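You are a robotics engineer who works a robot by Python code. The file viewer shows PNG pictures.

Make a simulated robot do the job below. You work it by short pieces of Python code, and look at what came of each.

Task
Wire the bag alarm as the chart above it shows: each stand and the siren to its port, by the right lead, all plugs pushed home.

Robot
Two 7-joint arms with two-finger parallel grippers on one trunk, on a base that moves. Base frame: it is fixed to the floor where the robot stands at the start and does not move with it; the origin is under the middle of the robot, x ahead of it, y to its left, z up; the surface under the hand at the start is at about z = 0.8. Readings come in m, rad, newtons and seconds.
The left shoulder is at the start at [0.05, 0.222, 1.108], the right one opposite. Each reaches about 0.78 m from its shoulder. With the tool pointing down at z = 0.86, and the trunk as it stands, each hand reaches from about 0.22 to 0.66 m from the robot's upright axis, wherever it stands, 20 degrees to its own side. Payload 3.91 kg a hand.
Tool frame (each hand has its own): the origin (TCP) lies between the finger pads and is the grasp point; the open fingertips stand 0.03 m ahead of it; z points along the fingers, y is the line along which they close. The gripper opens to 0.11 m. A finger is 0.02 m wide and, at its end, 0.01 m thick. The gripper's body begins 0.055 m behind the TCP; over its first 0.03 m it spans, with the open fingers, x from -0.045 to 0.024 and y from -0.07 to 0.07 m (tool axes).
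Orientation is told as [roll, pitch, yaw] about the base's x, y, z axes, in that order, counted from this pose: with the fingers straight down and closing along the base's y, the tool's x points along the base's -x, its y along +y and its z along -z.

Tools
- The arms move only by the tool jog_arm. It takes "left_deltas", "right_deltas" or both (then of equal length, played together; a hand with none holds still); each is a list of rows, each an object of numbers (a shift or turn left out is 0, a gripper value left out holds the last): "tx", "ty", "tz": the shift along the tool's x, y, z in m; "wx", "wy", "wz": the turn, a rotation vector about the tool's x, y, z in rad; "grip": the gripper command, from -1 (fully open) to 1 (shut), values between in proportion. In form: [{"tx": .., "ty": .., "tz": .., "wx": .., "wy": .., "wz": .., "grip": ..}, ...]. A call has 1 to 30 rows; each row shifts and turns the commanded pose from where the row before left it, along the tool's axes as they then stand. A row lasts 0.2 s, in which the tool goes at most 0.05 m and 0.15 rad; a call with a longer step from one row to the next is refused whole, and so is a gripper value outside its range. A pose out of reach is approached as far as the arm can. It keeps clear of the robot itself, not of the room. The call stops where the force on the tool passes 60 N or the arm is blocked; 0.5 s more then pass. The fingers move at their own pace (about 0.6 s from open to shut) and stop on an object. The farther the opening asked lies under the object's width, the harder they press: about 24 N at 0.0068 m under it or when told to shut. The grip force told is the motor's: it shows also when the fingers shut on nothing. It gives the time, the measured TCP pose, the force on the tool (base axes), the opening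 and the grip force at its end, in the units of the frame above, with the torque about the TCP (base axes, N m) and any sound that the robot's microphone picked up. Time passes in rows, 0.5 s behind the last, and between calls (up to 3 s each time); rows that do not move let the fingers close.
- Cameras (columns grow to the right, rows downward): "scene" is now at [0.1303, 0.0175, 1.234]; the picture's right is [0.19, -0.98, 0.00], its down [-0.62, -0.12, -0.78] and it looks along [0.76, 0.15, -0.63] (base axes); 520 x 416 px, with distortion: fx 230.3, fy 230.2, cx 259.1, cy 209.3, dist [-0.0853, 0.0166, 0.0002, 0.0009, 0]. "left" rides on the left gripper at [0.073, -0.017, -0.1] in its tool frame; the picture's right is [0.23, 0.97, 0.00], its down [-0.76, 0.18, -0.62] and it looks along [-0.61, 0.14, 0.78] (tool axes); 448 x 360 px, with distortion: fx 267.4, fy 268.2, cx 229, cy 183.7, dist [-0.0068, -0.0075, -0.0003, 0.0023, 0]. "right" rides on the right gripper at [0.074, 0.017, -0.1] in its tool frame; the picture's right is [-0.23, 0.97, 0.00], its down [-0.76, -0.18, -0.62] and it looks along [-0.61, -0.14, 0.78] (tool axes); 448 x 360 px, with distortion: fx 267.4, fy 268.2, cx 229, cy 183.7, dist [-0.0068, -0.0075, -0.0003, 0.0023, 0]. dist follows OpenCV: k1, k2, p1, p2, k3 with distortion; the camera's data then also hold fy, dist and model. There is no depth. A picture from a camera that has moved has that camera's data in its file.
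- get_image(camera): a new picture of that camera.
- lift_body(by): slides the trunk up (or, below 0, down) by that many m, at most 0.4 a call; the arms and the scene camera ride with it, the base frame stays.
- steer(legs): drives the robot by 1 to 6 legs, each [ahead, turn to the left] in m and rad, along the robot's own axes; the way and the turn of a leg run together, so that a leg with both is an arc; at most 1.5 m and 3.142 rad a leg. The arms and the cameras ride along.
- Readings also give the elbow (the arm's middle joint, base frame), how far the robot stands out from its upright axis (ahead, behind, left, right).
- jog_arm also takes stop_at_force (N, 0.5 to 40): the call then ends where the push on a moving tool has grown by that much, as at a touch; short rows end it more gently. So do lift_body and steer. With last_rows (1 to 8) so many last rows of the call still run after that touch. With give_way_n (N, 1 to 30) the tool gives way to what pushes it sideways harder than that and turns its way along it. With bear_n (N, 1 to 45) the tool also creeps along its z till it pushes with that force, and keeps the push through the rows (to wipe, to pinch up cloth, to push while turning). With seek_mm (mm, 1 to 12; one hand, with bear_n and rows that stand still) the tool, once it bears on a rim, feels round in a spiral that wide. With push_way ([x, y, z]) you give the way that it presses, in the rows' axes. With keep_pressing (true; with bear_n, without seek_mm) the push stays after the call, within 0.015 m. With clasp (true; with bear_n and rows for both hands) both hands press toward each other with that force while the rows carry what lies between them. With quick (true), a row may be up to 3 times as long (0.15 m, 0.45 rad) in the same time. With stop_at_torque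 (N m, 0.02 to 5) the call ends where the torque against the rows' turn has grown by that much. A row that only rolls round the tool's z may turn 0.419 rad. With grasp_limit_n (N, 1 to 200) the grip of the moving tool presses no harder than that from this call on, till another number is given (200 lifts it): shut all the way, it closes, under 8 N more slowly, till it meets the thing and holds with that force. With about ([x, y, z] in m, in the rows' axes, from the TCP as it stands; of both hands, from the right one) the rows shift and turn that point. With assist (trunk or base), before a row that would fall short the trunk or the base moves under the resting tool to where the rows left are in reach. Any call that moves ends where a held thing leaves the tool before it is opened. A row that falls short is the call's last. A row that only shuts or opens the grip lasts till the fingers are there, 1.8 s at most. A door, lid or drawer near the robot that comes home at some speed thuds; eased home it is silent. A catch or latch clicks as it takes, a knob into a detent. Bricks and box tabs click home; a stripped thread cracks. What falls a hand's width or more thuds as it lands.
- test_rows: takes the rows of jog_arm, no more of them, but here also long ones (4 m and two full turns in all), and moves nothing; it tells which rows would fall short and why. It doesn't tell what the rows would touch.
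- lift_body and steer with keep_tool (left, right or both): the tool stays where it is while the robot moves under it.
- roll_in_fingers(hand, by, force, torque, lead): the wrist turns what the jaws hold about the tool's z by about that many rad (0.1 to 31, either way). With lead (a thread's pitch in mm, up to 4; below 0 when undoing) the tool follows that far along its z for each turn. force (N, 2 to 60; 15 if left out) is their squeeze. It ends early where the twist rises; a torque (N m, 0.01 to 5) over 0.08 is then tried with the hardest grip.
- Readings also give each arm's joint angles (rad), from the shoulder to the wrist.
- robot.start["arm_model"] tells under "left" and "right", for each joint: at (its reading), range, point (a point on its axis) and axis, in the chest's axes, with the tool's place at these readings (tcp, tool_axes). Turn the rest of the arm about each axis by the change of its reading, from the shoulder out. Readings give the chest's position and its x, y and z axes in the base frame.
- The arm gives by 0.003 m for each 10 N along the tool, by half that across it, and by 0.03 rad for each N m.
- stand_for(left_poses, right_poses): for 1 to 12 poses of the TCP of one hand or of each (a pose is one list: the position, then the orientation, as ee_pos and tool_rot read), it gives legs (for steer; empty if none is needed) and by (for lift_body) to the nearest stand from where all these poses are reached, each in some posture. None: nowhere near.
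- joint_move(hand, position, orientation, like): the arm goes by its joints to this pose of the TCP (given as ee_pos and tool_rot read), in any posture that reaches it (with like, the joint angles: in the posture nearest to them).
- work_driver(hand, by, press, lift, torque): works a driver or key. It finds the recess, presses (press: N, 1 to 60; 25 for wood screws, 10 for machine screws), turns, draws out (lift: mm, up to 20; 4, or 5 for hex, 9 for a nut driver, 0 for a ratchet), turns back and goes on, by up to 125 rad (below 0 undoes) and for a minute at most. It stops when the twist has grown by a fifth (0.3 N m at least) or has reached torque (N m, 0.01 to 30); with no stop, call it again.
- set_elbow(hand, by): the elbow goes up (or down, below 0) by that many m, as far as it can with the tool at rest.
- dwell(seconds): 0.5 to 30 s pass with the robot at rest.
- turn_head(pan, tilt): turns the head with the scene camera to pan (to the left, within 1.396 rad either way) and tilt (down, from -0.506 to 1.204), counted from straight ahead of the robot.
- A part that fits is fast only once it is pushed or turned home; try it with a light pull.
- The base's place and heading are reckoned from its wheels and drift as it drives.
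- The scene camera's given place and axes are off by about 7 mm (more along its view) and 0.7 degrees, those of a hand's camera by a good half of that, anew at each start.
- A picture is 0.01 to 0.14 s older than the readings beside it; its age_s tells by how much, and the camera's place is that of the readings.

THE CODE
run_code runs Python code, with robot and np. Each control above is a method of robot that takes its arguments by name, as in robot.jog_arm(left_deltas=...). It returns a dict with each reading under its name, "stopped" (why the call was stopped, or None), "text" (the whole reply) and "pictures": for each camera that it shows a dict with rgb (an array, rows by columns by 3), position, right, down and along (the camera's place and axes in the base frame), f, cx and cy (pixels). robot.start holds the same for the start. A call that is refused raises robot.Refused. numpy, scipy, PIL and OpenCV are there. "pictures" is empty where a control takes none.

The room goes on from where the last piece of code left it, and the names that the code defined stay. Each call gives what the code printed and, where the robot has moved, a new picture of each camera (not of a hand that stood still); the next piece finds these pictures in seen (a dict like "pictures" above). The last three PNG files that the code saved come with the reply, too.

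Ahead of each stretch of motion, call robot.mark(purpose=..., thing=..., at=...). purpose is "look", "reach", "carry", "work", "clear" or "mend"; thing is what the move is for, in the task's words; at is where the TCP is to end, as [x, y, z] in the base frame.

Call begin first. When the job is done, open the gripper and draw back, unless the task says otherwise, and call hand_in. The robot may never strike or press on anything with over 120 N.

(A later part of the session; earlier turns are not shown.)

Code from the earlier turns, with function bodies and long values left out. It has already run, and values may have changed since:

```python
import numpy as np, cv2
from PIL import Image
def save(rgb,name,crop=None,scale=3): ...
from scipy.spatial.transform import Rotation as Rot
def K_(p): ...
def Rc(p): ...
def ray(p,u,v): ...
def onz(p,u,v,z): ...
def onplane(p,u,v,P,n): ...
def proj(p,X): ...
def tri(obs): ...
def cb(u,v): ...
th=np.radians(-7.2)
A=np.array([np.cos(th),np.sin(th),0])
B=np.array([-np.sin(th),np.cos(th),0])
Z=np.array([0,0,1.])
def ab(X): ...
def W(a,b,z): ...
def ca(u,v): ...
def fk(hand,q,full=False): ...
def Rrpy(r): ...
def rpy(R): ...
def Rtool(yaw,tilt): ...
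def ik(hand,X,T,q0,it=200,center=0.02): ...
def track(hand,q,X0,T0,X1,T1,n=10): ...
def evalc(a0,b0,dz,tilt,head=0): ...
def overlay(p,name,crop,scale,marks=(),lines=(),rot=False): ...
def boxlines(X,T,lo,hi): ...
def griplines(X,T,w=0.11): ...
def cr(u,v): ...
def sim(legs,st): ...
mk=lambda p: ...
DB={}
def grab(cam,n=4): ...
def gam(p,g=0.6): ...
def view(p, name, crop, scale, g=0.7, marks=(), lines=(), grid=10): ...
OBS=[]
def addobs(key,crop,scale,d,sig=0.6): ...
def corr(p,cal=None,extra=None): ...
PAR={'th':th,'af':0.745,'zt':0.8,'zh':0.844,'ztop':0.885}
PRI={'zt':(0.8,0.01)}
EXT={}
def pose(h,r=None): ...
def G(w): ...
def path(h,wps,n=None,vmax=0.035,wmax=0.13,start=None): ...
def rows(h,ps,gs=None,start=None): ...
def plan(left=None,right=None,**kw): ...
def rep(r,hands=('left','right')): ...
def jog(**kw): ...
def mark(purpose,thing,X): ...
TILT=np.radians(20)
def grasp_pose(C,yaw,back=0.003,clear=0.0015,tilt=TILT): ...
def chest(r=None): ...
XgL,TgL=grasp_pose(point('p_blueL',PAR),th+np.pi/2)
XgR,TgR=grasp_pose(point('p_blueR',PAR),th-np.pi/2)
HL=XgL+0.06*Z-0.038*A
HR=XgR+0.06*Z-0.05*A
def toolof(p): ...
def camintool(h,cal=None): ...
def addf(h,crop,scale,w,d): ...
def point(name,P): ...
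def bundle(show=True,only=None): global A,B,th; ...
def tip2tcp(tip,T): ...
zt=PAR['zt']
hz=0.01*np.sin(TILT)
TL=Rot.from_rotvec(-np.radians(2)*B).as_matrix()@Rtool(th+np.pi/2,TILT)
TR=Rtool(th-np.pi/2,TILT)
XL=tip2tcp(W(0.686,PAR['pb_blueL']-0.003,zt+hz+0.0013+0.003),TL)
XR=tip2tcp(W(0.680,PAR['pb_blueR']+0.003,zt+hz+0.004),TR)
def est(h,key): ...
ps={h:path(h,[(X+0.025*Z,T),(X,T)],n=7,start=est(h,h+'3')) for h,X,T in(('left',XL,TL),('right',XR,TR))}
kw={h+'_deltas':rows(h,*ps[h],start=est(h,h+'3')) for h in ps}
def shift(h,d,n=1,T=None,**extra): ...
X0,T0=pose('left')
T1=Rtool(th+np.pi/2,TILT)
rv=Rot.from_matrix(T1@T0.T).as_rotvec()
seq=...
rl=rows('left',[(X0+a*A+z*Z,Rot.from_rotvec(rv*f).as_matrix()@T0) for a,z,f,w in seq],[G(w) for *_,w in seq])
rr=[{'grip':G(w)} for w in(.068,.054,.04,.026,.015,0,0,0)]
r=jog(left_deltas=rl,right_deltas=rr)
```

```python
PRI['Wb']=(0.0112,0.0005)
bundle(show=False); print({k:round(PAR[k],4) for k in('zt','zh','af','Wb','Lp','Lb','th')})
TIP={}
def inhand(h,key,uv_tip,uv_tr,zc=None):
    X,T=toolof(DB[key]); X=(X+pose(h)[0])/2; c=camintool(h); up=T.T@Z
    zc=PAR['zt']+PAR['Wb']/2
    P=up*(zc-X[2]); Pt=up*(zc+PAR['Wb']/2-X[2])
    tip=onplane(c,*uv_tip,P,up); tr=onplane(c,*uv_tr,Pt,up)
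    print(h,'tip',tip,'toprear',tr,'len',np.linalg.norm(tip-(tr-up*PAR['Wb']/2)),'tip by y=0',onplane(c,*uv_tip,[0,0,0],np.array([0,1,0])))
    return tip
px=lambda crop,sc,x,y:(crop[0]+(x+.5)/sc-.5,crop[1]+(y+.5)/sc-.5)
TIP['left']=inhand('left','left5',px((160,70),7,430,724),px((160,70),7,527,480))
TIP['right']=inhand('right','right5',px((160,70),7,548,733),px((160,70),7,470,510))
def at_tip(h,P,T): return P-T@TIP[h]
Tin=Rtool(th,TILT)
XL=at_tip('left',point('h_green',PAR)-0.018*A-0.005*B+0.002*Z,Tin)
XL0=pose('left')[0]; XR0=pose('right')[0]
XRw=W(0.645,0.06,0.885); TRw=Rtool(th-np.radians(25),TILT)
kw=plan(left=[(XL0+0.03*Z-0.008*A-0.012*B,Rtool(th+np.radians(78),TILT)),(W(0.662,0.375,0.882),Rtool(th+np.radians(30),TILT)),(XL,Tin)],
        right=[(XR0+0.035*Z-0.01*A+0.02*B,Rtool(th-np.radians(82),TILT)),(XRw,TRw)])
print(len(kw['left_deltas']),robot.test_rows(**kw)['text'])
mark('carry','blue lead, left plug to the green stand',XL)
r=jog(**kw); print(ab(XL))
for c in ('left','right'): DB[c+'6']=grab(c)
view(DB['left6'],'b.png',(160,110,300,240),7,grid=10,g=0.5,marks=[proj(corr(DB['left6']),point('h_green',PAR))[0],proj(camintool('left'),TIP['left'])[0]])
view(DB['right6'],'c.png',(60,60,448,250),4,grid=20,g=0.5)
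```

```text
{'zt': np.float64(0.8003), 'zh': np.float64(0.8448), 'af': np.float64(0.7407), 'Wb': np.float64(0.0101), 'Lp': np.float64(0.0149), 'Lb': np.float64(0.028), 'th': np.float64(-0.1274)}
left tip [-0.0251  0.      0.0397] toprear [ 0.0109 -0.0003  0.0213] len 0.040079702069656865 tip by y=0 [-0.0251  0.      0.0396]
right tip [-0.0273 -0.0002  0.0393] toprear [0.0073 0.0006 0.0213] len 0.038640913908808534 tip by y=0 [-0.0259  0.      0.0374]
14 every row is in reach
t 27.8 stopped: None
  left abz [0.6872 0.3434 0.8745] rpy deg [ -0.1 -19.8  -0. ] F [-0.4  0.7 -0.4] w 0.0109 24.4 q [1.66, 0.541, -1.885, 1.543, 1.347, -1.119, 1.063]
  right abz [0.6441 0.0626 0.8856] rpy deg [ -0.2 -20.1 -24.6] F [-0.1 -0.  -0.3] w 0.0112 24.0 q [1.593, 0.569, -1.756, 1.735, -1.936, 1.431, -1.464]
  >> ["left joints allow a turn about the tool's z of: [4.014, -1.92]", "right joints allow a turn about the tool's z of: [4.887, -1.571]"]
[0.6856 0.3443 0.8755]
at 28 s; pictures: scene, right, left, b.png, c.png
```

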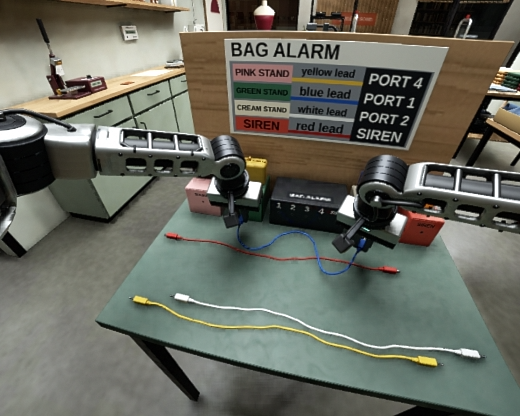

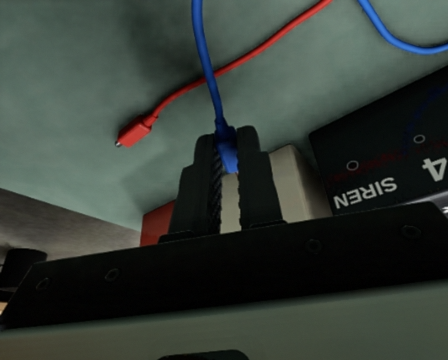

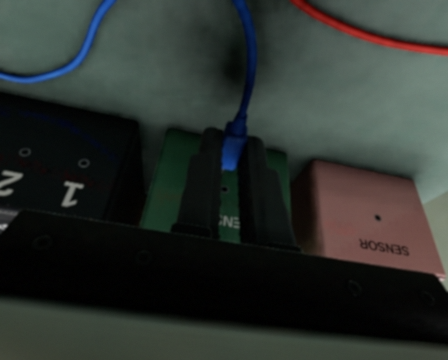

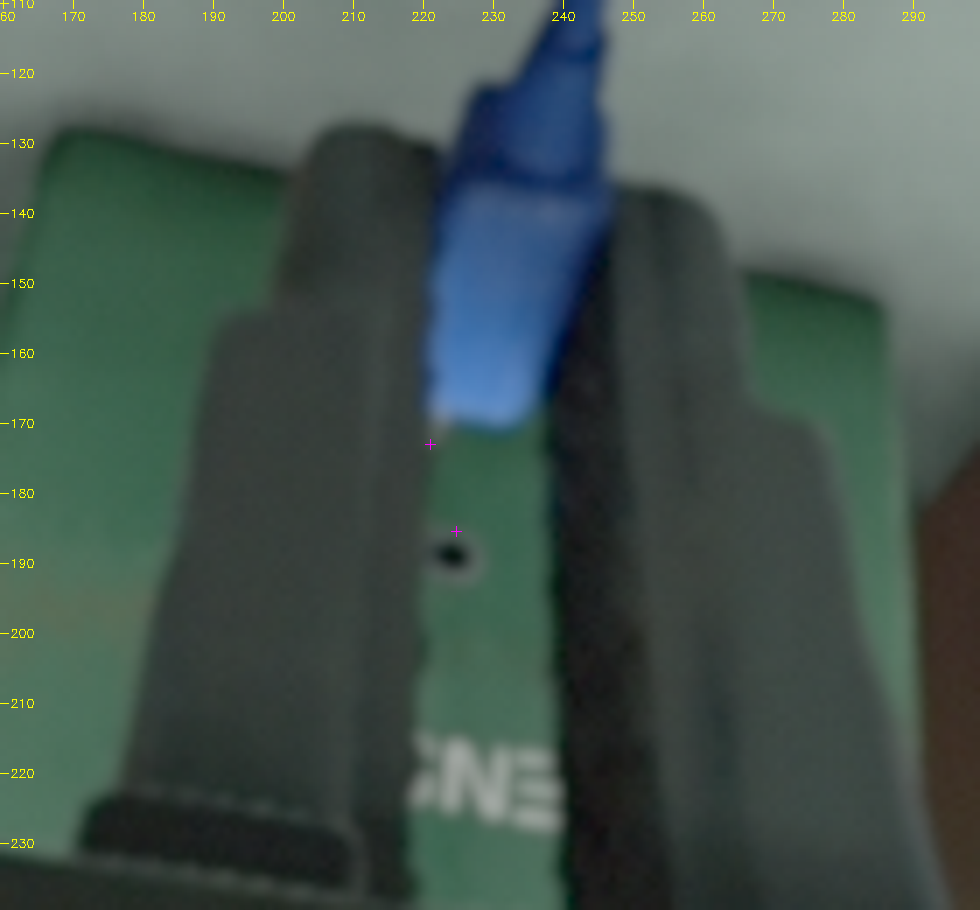

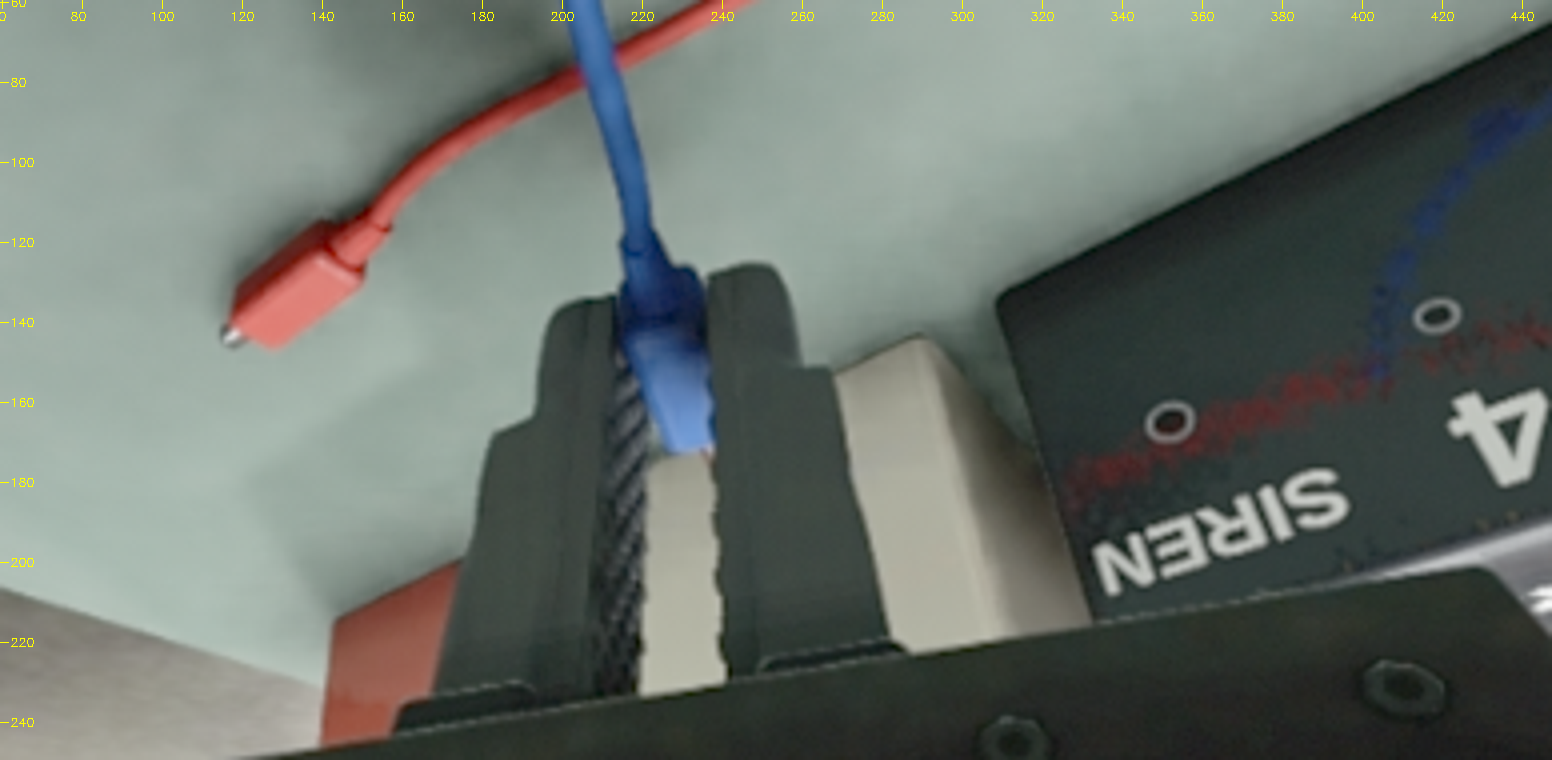

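```python
from scipy.ndimage import map_coordinates
def centre(p,uv,rad=5,search=2.0):
    I=gam(p,0.6)['rgb'].mean(2)
    g=np.array([(x,y) for x in np.arange(-rad,rad+.1,.5) for y in np.arange(-rad,rad+.1,.5) if x*x+y*y<=rad*rad])
    def cost(c):
        a=map_coordinates(I,[c[1]+g[:,1],c[0]+g[:,0]],order=1,mode='nearest'); b=a[::-1]
        M=np.c_[np.ones(len(g)),g]; a2=a-M@np.linalg.lstsq(M,a,rcond=None)[0]
        return ((a2-a2[::-1])**2).sum()/((a2**2).sum()+1e-6)
    c=np.array(uv,float)
    for st,n in((0.5,int(search/0.5)),(0.1,4)):
        cs=[c+st*np.array([i,j]) for i in range(-n,n+1) for j in range(-n,n+1)]
        c=min(cs,key=cost)
    return c,cost(c)
def addholes(key,d,rad=5,sig=0.3):
    for k,uv in d.items():
        c,q=centre(DB[key],uv,rad); pr=proj(corr(DB[key]),point(k,PAR))[0]
        print(key,k,c.round(1),'q %.2f'%q,'pred',pr.round(1))
        OBS[:]=[o for o in OBS if not(o[0]==key and o[1]==k)]; OBS.append((key,k,c[0],c[1],sig))
addholes('left6',{'h_green':px((160,110),7,452,556)},rad=3.5)
addholes('left6',{'h_pink':(377.5,217),'h_1':(84,163),'h_2':(25,152)},rad=7)
addholes('right6',{'h_S':px((60,60),4,1170,422),'h_4':px((60,60),4,1437,315)},rad=7)
addobs('left6',(160,110),7,{'B_greenR':(50,122),'B_greenL':(886,300)},1.5)
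addobs('right6',(60,60),4,{'B_boxR':(995,293),'B_creamL':(920,333),'B_sirenR':(332,618)},1.2)
bundle(only=[])
def hole_in_tool(h,key,name,uv=None):
    X,T=toolof(DB[key]); e=EXT.get(key,np.zeros(6)); p=corr(DB[key],None,e)
    if uv is None: uv=[o[2:4] for o in OBS if o[0]==key and o[1]==name][0]
    H=onplane(p,*uv,W(PAR['af'],0,0),A)
    c=camintool(h); Tt=Rc(p).T@Rc(c)
    return Rc(c).T@(Rc(p)@(H-p['position']))+c['position'],Tt,H
Ht,Tt,H=hole_in_tool('left','left6','h_green')
print('hole',ab(H),'tip->hole',ab(Tt@(Ht-TIP['left'])),EXT['left6'],EXT['right6'])
```

```text
left6 h_green [224.2 188.9] q 0.02 pred [224.7 185.4]
left6 h_pink [377.3 217.4] q 0.00 pred [378.8 213.3]
left6 h_1 [ 83.5 162.7] q 0.07 pred [ 84.  159.7]
left6 h_2 [ 24.5 151.7] q 0.04 pred [ 24.  148.7]
right6 h_S [352.1 165. ] q 0.02 pred [349.9 163.7]
right6 h_4 [418.8 138.5] q 0.02 pred [416.5 136.9]
cost 58.3 n 196
th=-0.1284(1.3) af=0.7407(0.5) zt=0.8006(0.4) zh=0.8458(0.5) ztop=0.8854(0.6) b_pink=0.4703(1.2) b_green=0.3499(1.0) b_1=0.2559(1.0) b_2=0.2199(1.0) b_3=0.1837(1.1) b_S=0.1047(1.0) b_cream=0.0139(1.2) b_siren=-0.1074(1.4) b_4=0.1478(1.0) Lb=0.0280(0.5) Wb=0.0101(0.6) Lp=0.0149(0.6) fw=0.0095(0.1) fz=0.0304(0.5) fy=0.0010(0.2)
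scene [ 0.0038 -0.0009  0.0001  0.002  -0.0083 -0.0001]
left [-0.0016 -0.0026  0.0005  0.0014 -0.005   0.0033]
right [ 0.0004 -0.0001 -0.0029 -0.0047  0.0005 -0.0014]
  resid scene1 T_sirenL [ 2.6 -0.1]
  resid left2 T_greenL [-0.3 -1.9]
  resid left2 B_pinkR [ 2.  -1.2]
hole [0.7407 0.35   0.8458] tip->hole [0.0182 0.006  0.0001] [-0.0008 -0.     -0.0008 -0.0019 -0.0003  0.0011] [-0.0003 -0.0003 -0.0003 -0.0002  0.001   0.0005]
at 28 s; pictures: none, as the robot has not moved
```

```python
d=Tt@(Ht-TIP['left']); da,db,dz=ab(d)
Xs=pose('left')[0]
rw=shift('left',0.005*A+0.6*db*B+0.6*dz*Z,1,Tt)+shift('left',0.005*A+0.4*db*B+0.4*dz*Z,1,Tt)+shift('left',0.003*A,1,Tt)+shift('left',0.016*A,8,Tt)
mark('work','blue lead, left plug into the green stand',Xs+d+0.014*A)
r=jog(left_deltas=rw,stop_at_force=4)
print('moved',ab(pose('left')[0]-Xs))
DB['left7']=grab('left')
view(DB['left7'],'b.png',(160,110,300,240),7,grid=10,g=0.5,marks=[proj(corr(DB['left7']),point('h_green',PAR))[0],proj(camintool('left'),TIP['left'])[0]])
```

```text
t 30.0 stopped: stopped in row 8 (left hand): the force on the tool changed by as much as was asked; the commanded pose now lies on the row's line, as far along as the tool got
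  left abz [0.7045 0.3498 0.876 ] rpy deg [ -0.1 -19.9   0.4] F [-0.9  0.8  1.2] w 0.0109 24.2 q [1.642, 0.522, -1.868, 1.454, 1.37, -1.114, 0.991]
  >> ["left joints allow a turn about the tool's z of: [4.014, -2.094]", "stopped in row 8 (left hand): the force on the tool changed by as much as was asked; the commanded pose now lies on the row's line, as far along as the tool got"]
moved [0.0176 0.0057 0.0015]
at 30 s; pictures: scene, left, b.png
```

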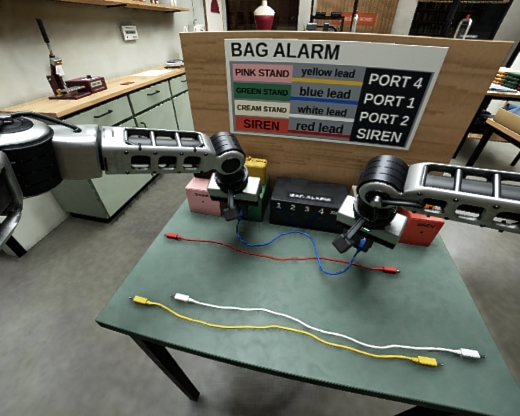

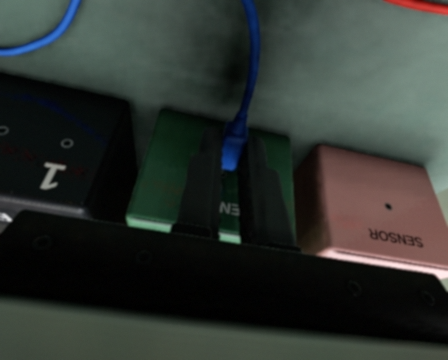

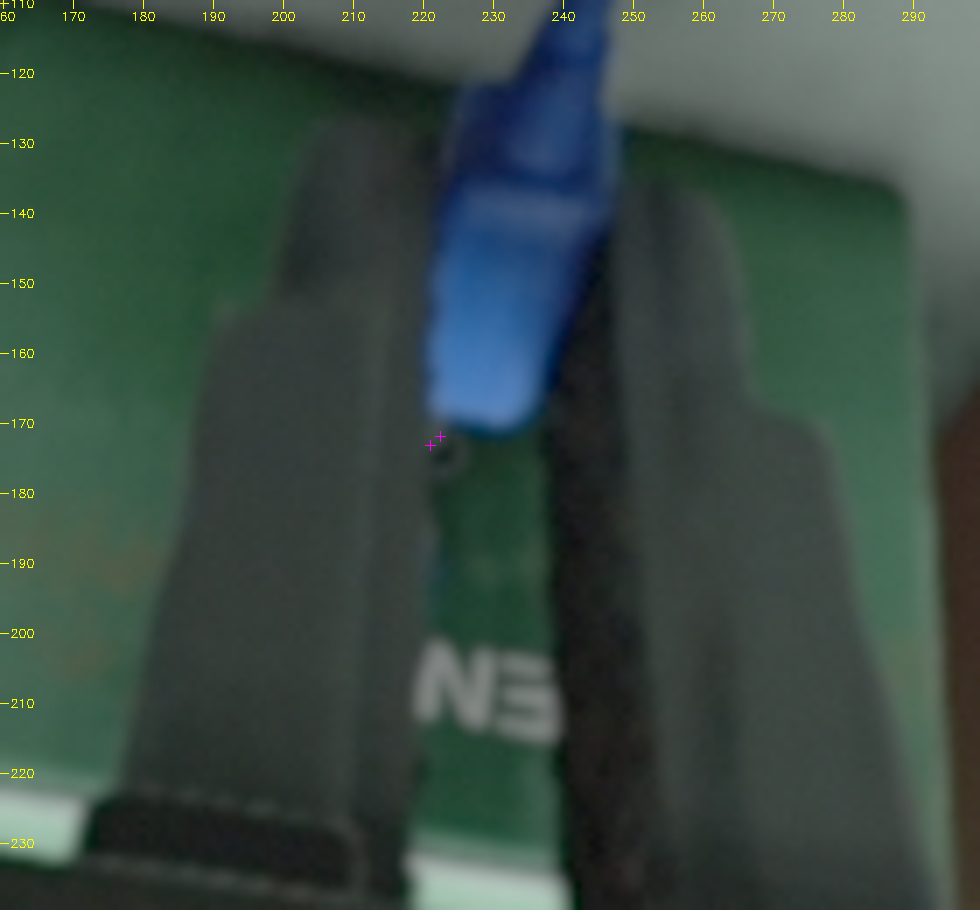

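```python
DB['left7']=grab('left',12)
addholes('left7',{'h_pink':(388,206),'h_1':(67.5,143)},rad=7)
bundle(only=[])
pp=corr(DB['left7'],None,EXT['left7']); uvh=proj(pp,point('h_green',PAR))[0]; print('hole px',uvh)
Ht,Tt,H=hole_in_tool('left','left7','h_green',uvh); print(Ht,'tip->hole',ab(Tt@(Ht-TIP['left'])))
def zoom(p,crop,scale,lo=None,hi=None,marks=()):
    im=p['rgb'][crop[1]:crop[3],crop[0]:crop[2]]; lo=np.percentile(im,1) if lo is None else lo; hi=np.percentile(im,85) if hi is None else hi
    im=(np.clip((im-lo)/(hi-lo),0,1)**0.7*255).astype(np.uint8)
    im=cv2.resize(im,None,fx=scale,fy=scale,interpolation=cv2.INTER_CUBIC)
    f=lambda uv:(int(round((uv[0]+.5-crop[0])*scale-.5)),int(round((uv[1]+.5-crop[1])*scale-.5)))
    for u in range(-(-crop[0]//5)*5,crop[2],5): x=f((u,0))[0]; cv2.line(im,(x,0),(x,8),(255,255,0),1); cv2.putText(im,str(u),(x-12,20),0,0.4,(255,255,0),1)
    for v in range(-(-crop[1]//5)*5,crop[3],5): y=f((0,v))[1]; cv2.line(im,(0,y),(8,y),(255,255,0),1); cv2.putText(im,str(v),(10,y+4),0,0.4,(255,255,0),1)
    for uv in marks: cv2.drawMarker(im,f(uv),(255,0,255),cv2.MARKER_CROSS,8,1)
    return im
Image.fromarray(np.hstack([zoom(DB[k],(212,158,244,196),14,marks=m) for k,m in(('left5',[]),('left6',[]),('left7',[uvh]))])).save('a.png')
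```

```text
left7 h_pink [387.9 206.1] q 0.00 pred [388.7 204.3]
left7 h_1 [ 66.6 142.8] q 0.02 pred [ 67.5 141.6]
cost 60.1 n 200
th=-0.1288(1.3) af=0.7406(0.5) zt=0.8008(0.5) zh=0.8460(0.5) ztop=0.8855(0.6) b_pink=0.4705(1.2) b_green=0.3501(1.0) b_1=0.2561(1.0) b_2=0.2200(1.0) b_3=0.1839(1.1) b_S=0.1049(1.0) b_cream=0.0143(1.2) b_siren=-0.1069(1.4) b_4=0.1481(1.0) Lb=0.0280(0.5) Wb=0.0100(0.6) Lp=0.0149(0.6) fw=0.0095(0.1) fz=0.0305(0.5) fy=0.0010(0.2)
scene [ 0.004  -0.001   0.0002  0.0018 -0.0081 -0.0004]
left [-0.0015 -0.0027  0.0005  0.0016 -0.0046  0.0042]
right [ 0.0004 -0.0002 -0.003  -0.0044  0.0006 -0.0018]
  resid scene1 T_sirenL [ 2.5 -0.1]
  resid left2 T_greenL [-0.3 -1.9]
  resid left2 B_pinkR [ 2.1 -1.3]
hole px [221.5855 173.3081]
[-0.025   0.0004  0.0395] tip->hole [-0.0001  0.0003  0.0001]
at 30 s; pictures: a.png
```

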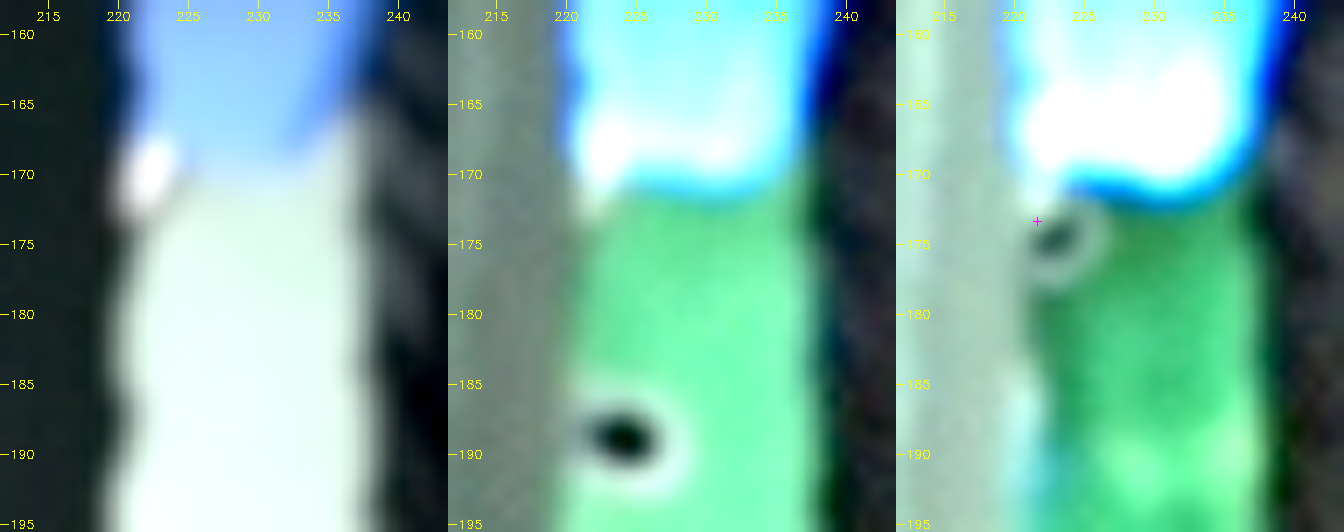

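```python
Pt,_,Hp=hole_in_tool('left','left7','h_green',(220.9,171.1))
Ht,Tt,H=hole_in_tool('left','left7','h_green',(221.55,173.45))
d=Tt@(Ht-Pt); print('pin in tool',Pt,'offset',ab(d))
Xs=pose('left')[0]
rw=shift('left',-0.001*A+0.5*d,1,Tt)+shift('left',0.5*d,1,Tt)+shift('left',0.012*A,8,Tt)
r=jog(left_deltas=rw,stop_at_force=4)
print('moved',ab(pose('left')[0]-Xs))
DB['left8']=grab('left')
view(DB['left8'],'b.png',(160,110,300,240),7,grid=10,g=0.5,marks=[proj(corr(DB['left8']),point('h_green',PAR))[0]])
```

```text
pin in tool [-0.0245 -0.0003  0.041 ] offset [-0.      0.0006  0.0017]
t 32.0 stopped: stopped in row 7 (left hand): the force on the tool changed by as much as was asked; the commanded pose now lies on the row's line, as far along as the tool got
  left abz [0.7082 0.3495 0.8757] rpy deg [  0.3 -19.4  -0.2] F [-0.  -0.5  0.4] w 0.0109 23.7 q [1.641, 0.51, -1.862, 1.429, 1.379, -1.124, 0.97]
  >> ["left joints allow a turn about the tool's z of: [4.014, -2.094]", "stopped in row 7 (left hand): the force on the tool changed by as much as was asked; the commanded pose now lies on the row's line, as far along as the tool got"]
moved [ 0.0038 -0.0005 -0.0003]
at 32 s; pictures: scene, left, b.png
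```

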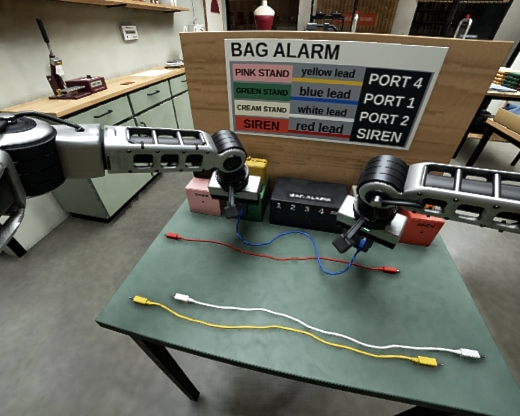

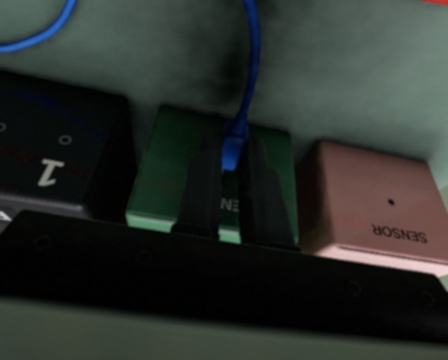

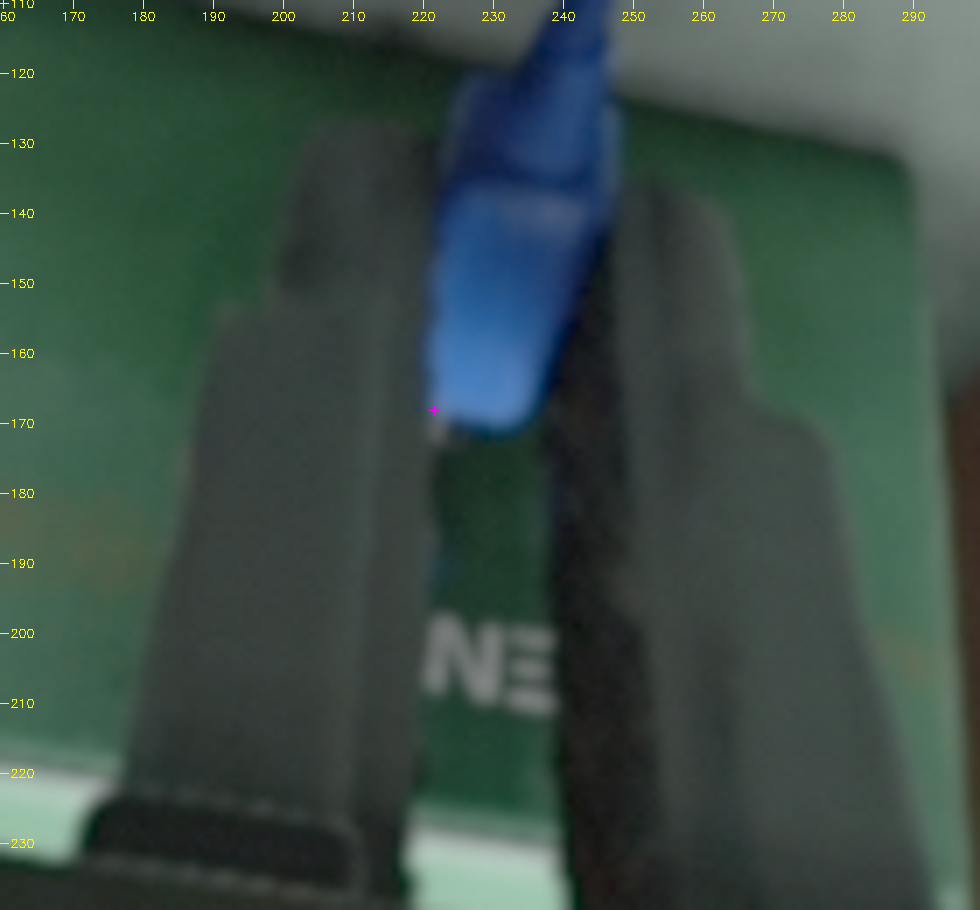

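```python
DB['left8']=grab('left',12)
addholes('left8',{'h_pink':(391,201.5),'h_1':(65,140)},rad=7)
bundle(show=False)
def rel(h,key,name):
    pp=corr(DB[key],None,EXT[key]); uvh=proj(pp,point(name,PAR))[0]
    Ht,Tt,H=hole_in_tool(h,key,name,uvh); return Ht,Tt,uvh
for k in('left6','left7','left8'):
    Ht,Tt,uvh=rel('left',k,'h_green'); print(k,uvh.round(1),'TCP->hole',ab(Tt@Ht),'rpy',np.degrees(rpy(Tt)-[0,0,th]).round(2),'TCP from cam',ab(toolof(DB[k])[0]))
Image.fromarray(np.hstack([zoom(DB[k],(212,158,244,196),14,marks=[rel('left',k,'h_green')[2]]) for k in('left7','left8')])).save('a.png')
```

```text
left8 h_pink [390.7 201.7] q 0.00 pred [390.6 200.3]
left8 h_1 [ 64.7 139.5] q 0.01 pred [ 63.7 138. ]
left6 [224.1 188.9] TCP->hole [ 0.0552  0.006  -0.0286] rpy [  0.01 -19.85   0.14] TCP from cam [0.6861 0.3445 0.8755]
left7 [221.6 173.3] TCP->hole [ 0.0369  0.0004 -0.0286] rpy [ -0.1  -19.91   0.27] TCP from cam [0.7039 0.3496 0.8753]
left8 [222.1 169.5] TCP->hole [ 0.0335  0.0001 -0.0296] rpy [  0.31 -19.52  -0.1 ] TCP from cam [0.7076 0.3506 0.8761]
at 32 s; pictures: a.png
```

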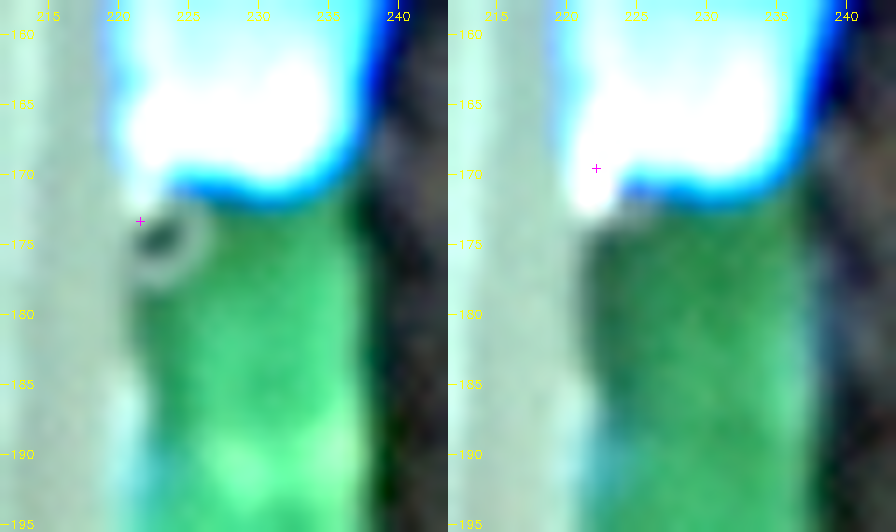

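```python
Xs=pose('left')[0]
way=[float(v) for v in Tin.T@A]
r=jog(left_deltas=[{'tx':0.0}]*3,bear_n=16,seek_mm=2,push_way=way)
print('moved',ab(pose('left')[0]-Xs), r['left_moment'])
DB['left9']=grab('left',8)
view(DB['left9'],'b.png',(160,110,300,240),7,grid=10,g=0.5,marks=[proj(corr(DB['left9']),point('h_green',PAR))[0]])
```

```text
t 49.4 stopped: None
  left abz [0.7152 0.3509 0.8787] rpy deg [ -0.7 -15.3   0.7] F [-9.2  2.2 -1.1] w 0.0109 23.7 q [1.588, 0.476, -1.768, 1.307, 1.44, -1.203, 0.857]
  >> ["left joints allow a turn about the tool's z of: [3.84, -2.094]", 'the left tool went since the first touch: [0.0053, -0.0003, 0.002]']
moved [0.0071 0.0012 0.003 ] [0.03, 0.19, -0.01]
at 49 s; pictures: scene, left, b.png
```

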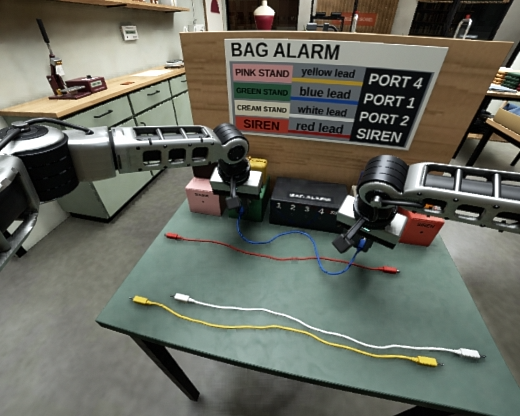

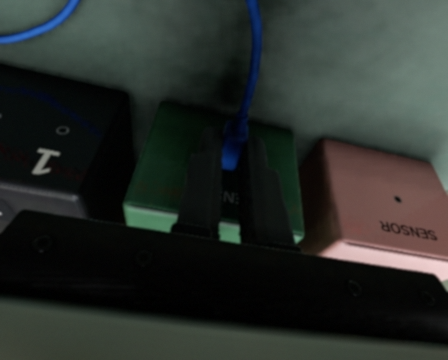

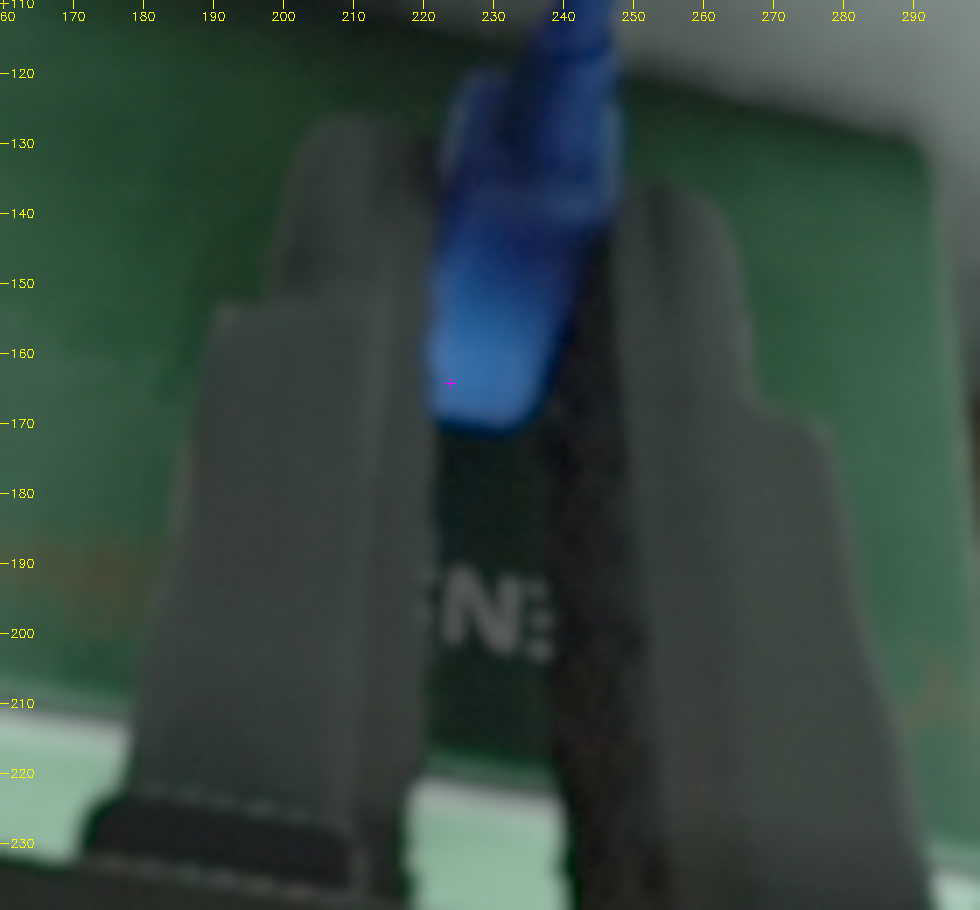

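```python
print(r['text'])
addholes('left9',{'h_pink':(397,199),'h_1':(62.5,130.5)},rad=7)
bundle(show=False)
for k in('left8','left9'):
    Ht,Tt,uvh=rel('left',k,'h_green'); print(k,uvh.round(1),'hole in tool',Ht,'TCP->hole',ab(Tt@Ht),'rpy',np.degrees(rpy(Tt)-[0,0,th]).round(2),'TCP from cam',ab(toolof(DB[k])[0]))
Image.fromarray(np.hstack([zoom(DB[k],(212,112,256,186),10,hi=110,marks=[]) for k in('left6','left8','left9')])).save('a.png')
DB['scene9']=grab('scene')
view(DB['scene9'],'c.png',(200,160,290,250),10,g=0.6,grid=10)
```

```text
time_s: 49.4
left_ee_pos: [0.7544, 0.256, 0.8787]
left_tool_rot: [-0.012, -0.267, -0.117]
left_ft_force: [-8.8, 3.4, -1.1]
left_mean force: [-7.86, 1.15, 0.96]
left_moment: [0.03, 0.19, -0.01]
left_grip_width: 0.0109
left_finger_force: 23.7
left_joint angles: [1.588, 0.476, -1.768, 1.307, 1.44, -1.203, 0.857]
left_elbow: [0.5198, 0.4789, 1.1104]
right_ee_pos: [0.6464, -0.0194, 0.886]
right_tool_rot: [-0.004, -0.354, -0.558]
right_ft_force: [-0.2, 0.2, -0.9]
right_mean force: [0.0, -0.02, -0.12]
right_moment: [-0.01, -0.02, -0.03]
right_grip_width: 0.0112
right_finger_force: 23.9
right_joint angles: [1.593, 0.569, -1.754, 1.735, -1.936, 1.431, -1.464]
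right_elbow: [0.436, -0.2223, 1.1122]
left joints allow a turn about the tool's z of: [3.84, -2.094]
the left tool went since the first touch: [0.0053, -0.0003, 0.002]
trunk travel left (down, up): [-0.352, 0.131]
robot x, y, heading: [0.1654, 0.1729, -0.1]
stands out: [0.609, 0.293, 0.41, 0.43]
chest position: [0.1625, 0.1716, 1.1099]
chest axes: [[0.9948, -0.1015, 0.0008], [0.1015, 0.9948, -0.0004], [-0.0008, 0.0005, 1.0]]
head pan, tilt: [0.192, 0.682]
left9 h_pink [397.3 198.9] q 0.00 pred [396.2 201.2]
left9 h_1 [ 62.2 129.9] q 0.04 pred [ 63.4 129.9]
left8 [222.1 169.5] hole in tool [-0.0217 -0.0001  0.0391] TCP->hole [ 0.0335  0.0001 -0.0296] rpy [  0.27 -19.52  -0.09] TCP from cam [0.7078 0.3502 0.8761]
left9 [223.8 163.2] hole in tool [-0.0158 -0.0003  0.0376] TCP->hole [ 0.0252 -0.0005 -0.032 ] rpy [ -0.63 -15.36   0.36] TCP from cam [0.7147 0.3503 0.8781]
at 49 s; pictures: a.png, c.png
```

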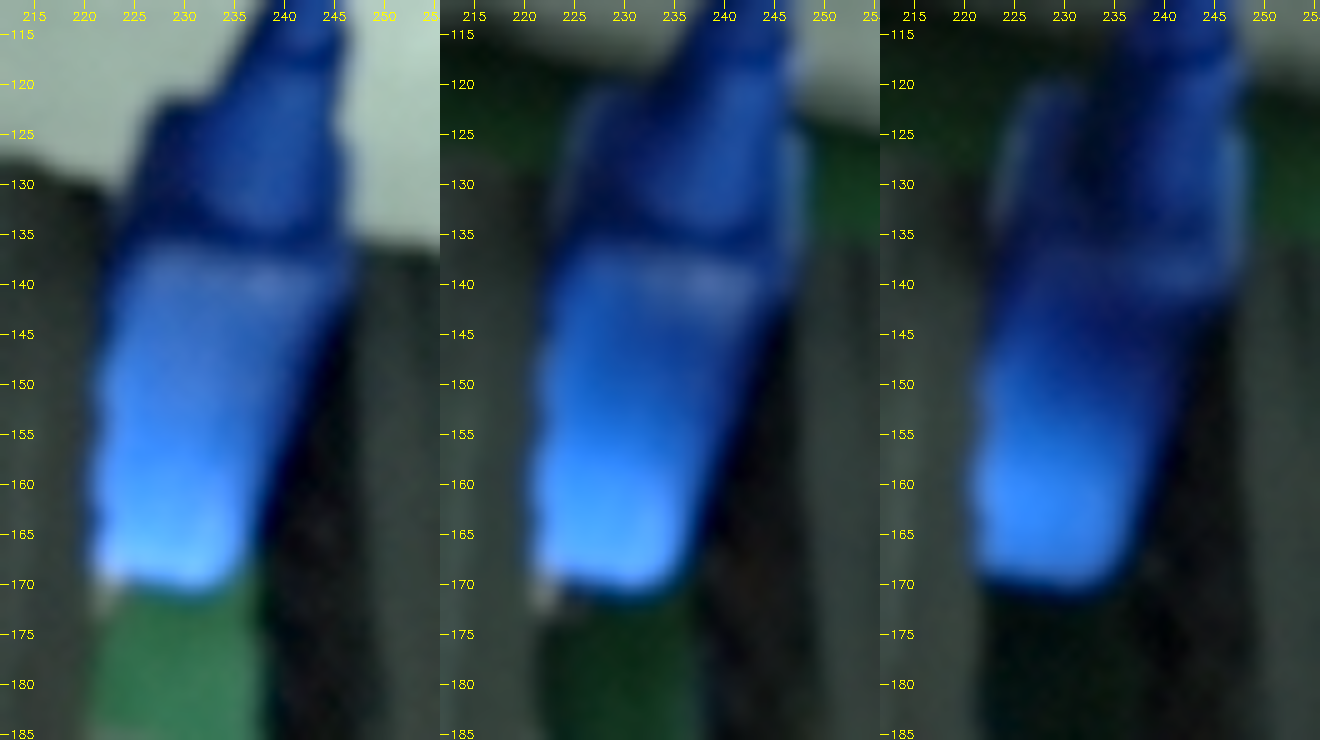

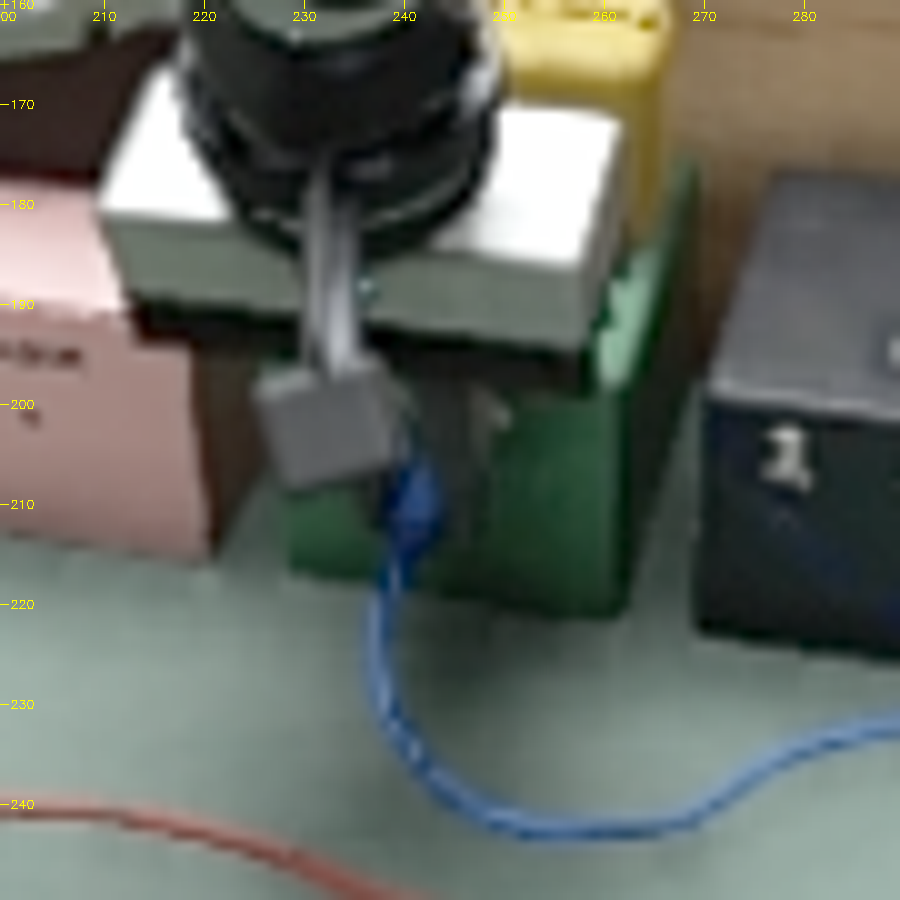

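```python
Ht,Tt,_=rel('left','left9','h_green')
X0=pose('left')[0]; Hm=X0+Tt@Ht; rv=Rot.from_matrix(Tin@Tt.T).as_rotvec()
ps=[]
for f in(0.5,1):
    T=Rot.from_rotvec(rv*f).as_matrix()@Tt; ps.append((Hm-T@Ht,T))
for i in range(1,9): ps.append((ps[1][0]+0.001*i*A,Tin))
r=jog(left_deltas=rows('left',ps,start=(X0,Tt)),stop_at_force=14)
print(r['left_moment'],ab(ps[1][0]))
DB['left10']=grab('left',8)
addholes('left10',{'h_pink':proj(corr(DB['left10']),point('h_pink',PAR))[0],'h_1':proj(corr(DB['left10']),point('h_1',PAR))[0]},rad=7)
bundle(show=False)
Ht,Tt,uvh=rel('left','left10','h_green'); print(uvh.round(1),'hole in tool',Ht,'TCP->hole',ab(Tt@Ht))
Image.fromarray(np.hstack([zoom(DB[k],(212,112,256,186),10,hi=110,marks=[]) for k in('left9','left10')])).save('a.png')
```

```text
t 52.0 stopped: stopped in row 10 (left hand): the force on the tool changed by as much as was asked; the commanded pose now lies on the row's line, as far along as the tool got
  left abz [0.7173 0.3503 0.8756] rpy deg [  1.3 -19.3  -0.4] F [-2.9  0.7 -1.5] w 0.0109 23.7 q [1.59, 0.49, -1.787, 1.372, 1.344, -1.173, 0.929]
  >> ["left joints allow a turn about the tool's z of: [3.84, -2.094]", 'heard: snap', "stopped in row 10 (left hand): the force on the tool changed by as much as was asked; the commanded pose now lies on the row's line, as far along as the tool got"]
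[0.01, 0.09, 0.02] [0.7129 0.3502 0.8766]
left10 h_pink [399.9 193.3] q 0.00 pred [401.5 192. ]
left10 h_1 [ 58.8 130.6] q 0.03 pred [ 58.3 129.3]
[225.3 161.2] hole in tool [-0.0129  0.      0.0358] TCP->hole [ 0.024   0.0007 -0.0295]
at 52 s; pictures: scene, left, a.png
```

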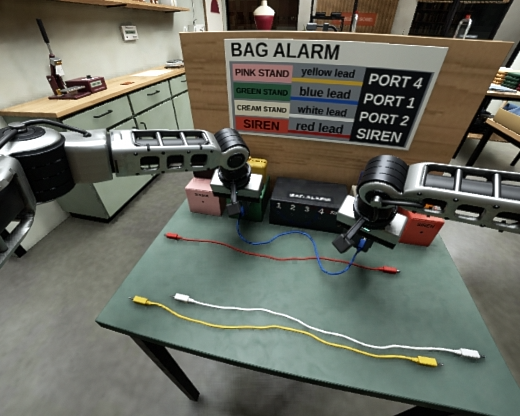

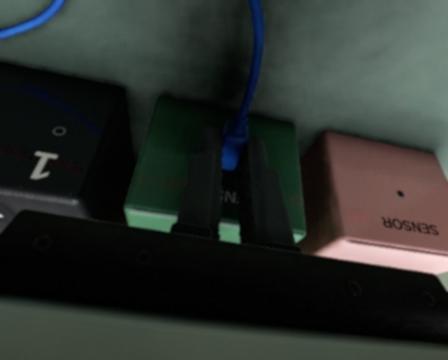

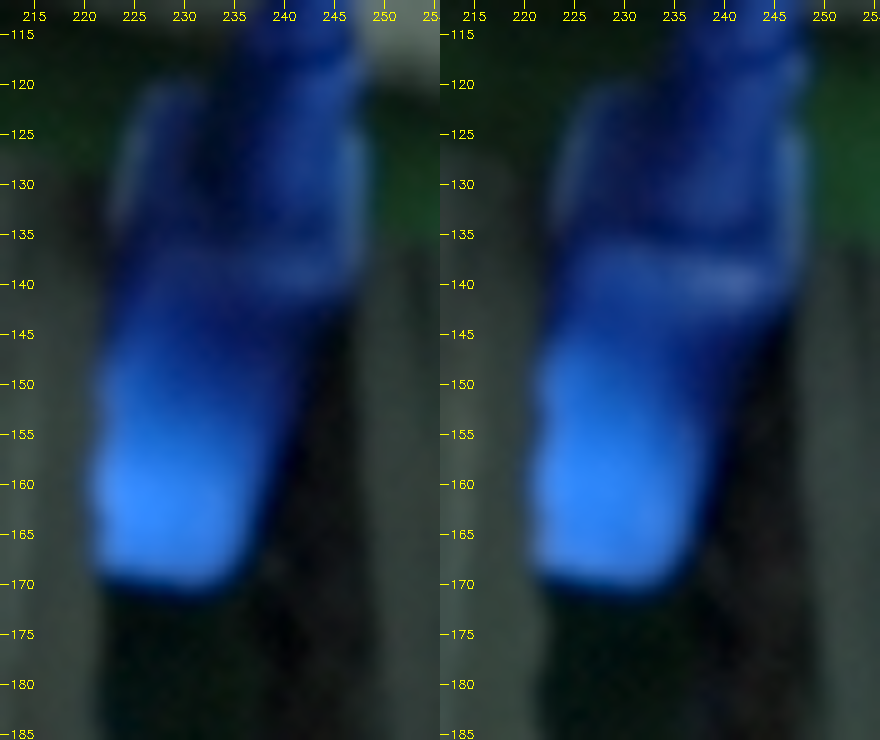

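```python
def pull(h,d=0.0011):
    r=jog(**{h+'_deltas':shift(h,-d*A,2,Tin)+[{'tx':0.0}]*3})
    print('mean force abz',ab(np.array(r[h+'_mean force'])).round(1)); return r
r=pull('left',0.0012)
```

```text
t 53.1 stopped: None
  left abz [0.7169 0.3507 0.8753] rpy deg [  1.  -19.8  -0.2] F [-0.8 -0.1 -7. ] w 0.0109 23.8 q [1.59, 0.499, -1.787, 1.388, 1.332, -1.164, 0.941]
  >> ["left joints allow a turn about the tool's z of: [3.84, -2.094]"]
mean force abz [ 0.1 -0.8 -6.7]
at 53 s; pictures: scene
```

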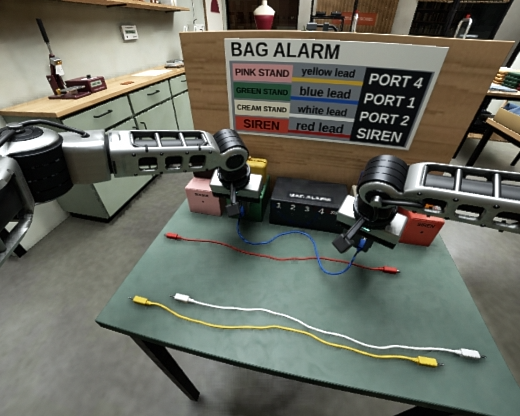

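```python
r=jog(left_deltas=shift('left',-0.0008*A-0.0015*Z,2,Tin)+[{'tx':0.0}]*3)
print('mean force abz',ab(np.array(r['left_mean force'])).round(1))
DB['left11']=grab('left',8)
addholes('left11',{'h_pink':proj(corr(DB['left11']),point('h_pink',PAR))[0],'h_1':proj(corr(DB['left11']),point('h_1',PAR))[0]},rad=7)
bundle(show=False)
Ht,Tt,uvh=rel('left','left11','h_green'); print(uvh.round(1),'hole in tool',Ht,'TCP->hole',ab(Tt@Ht))
```

```text
t 54.2 stopped: None
  left abz [0.7168 0.3505 0.8752] rpy deg [  1.  -20.   -0.3] F [-3.3  1.6 -3.8] w 0.0109 24.0 q [1.59, 0.496, -1.787, 1.388, 1.326, -1.164, 0.946]
  >> ["left joints allow a turn about the tool's z of: [3.84, -2.094]"]
mean force abz [-2.1  1.4 -3.6]
left11 h_pink [399.9 194.2] q 0.00 pred [400.2 194.1]
left11 h_1 [ 58.8 130.1] q 0.01 pred [ 58.6 130.7]
[225.1 161.3] hole in tool [-0.013  -0.0001  0.0357] TCP->hole [ 0.0245  0.0005 -0.0291]
at 54 s; pictures: scene
```

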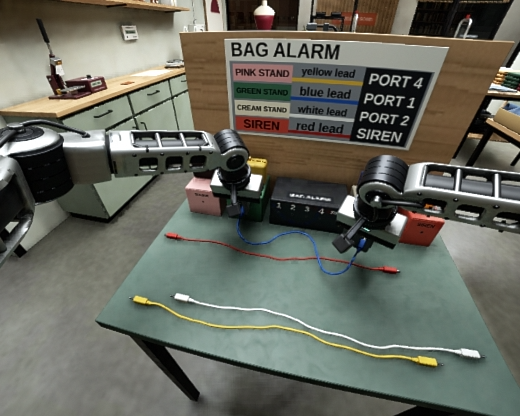

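```python
r=jog(left_deltas=shift('left',-0.004*A-0.001*Z,8,Tin),stop_at_force=5)
def locate(h,key,name,refs,n=6):
    DB[key]=grab(h,n)
    addholes(key,{k:proj(corr(DB[key]),point(k,PAR))[0] for k in refs},rad=7)
    bundle(show=False)
    Ht,Tt,uvh=rel(h,key,name); print(uvh.round(1),'hole in tool',Ht,'TCP->hole',ab(Tt@Ht)); return Ht,Tt
Ht,Tt=locate('left','left12','h_green',['h_pink','h_1'])
```

```text
t 55.9 stopped: stopped in row 6 (left hand): the force on the tool changed by as much as was asked; the commanded pose now lies on the row's line, as far along as the tool got
  left abz [0.716 0.35  0.875] rpy deg [  1.  -20.4  -0.2] F [ 0.3  0.  -1.9] w 0.0109 24.0 q [1.588, 0.501, -1.785, 1.395, 1.319, -1.161, 0.951]
  >> ["left joints allow a turn about the tool's z of: [3.84, -2.094]", "stopped in row 6 (left hand): the force on the tool changed by as much as was asked; the commanded pose now lies on the row's line, as far along as the tool got"]
left12 h_pink [399.9 194.3] q 0.00 pred [399.8 194.6]
left12 h_1 [ 58.9 130.1] q 0.02 pred [ 60. 131.]
[225.  161.4] hole in tool [-0.0132 -0.0001  0.0359] TCP->hole [ 0.0249  0.0004 -0.029 ]
at 56 s; pictures: scene
```

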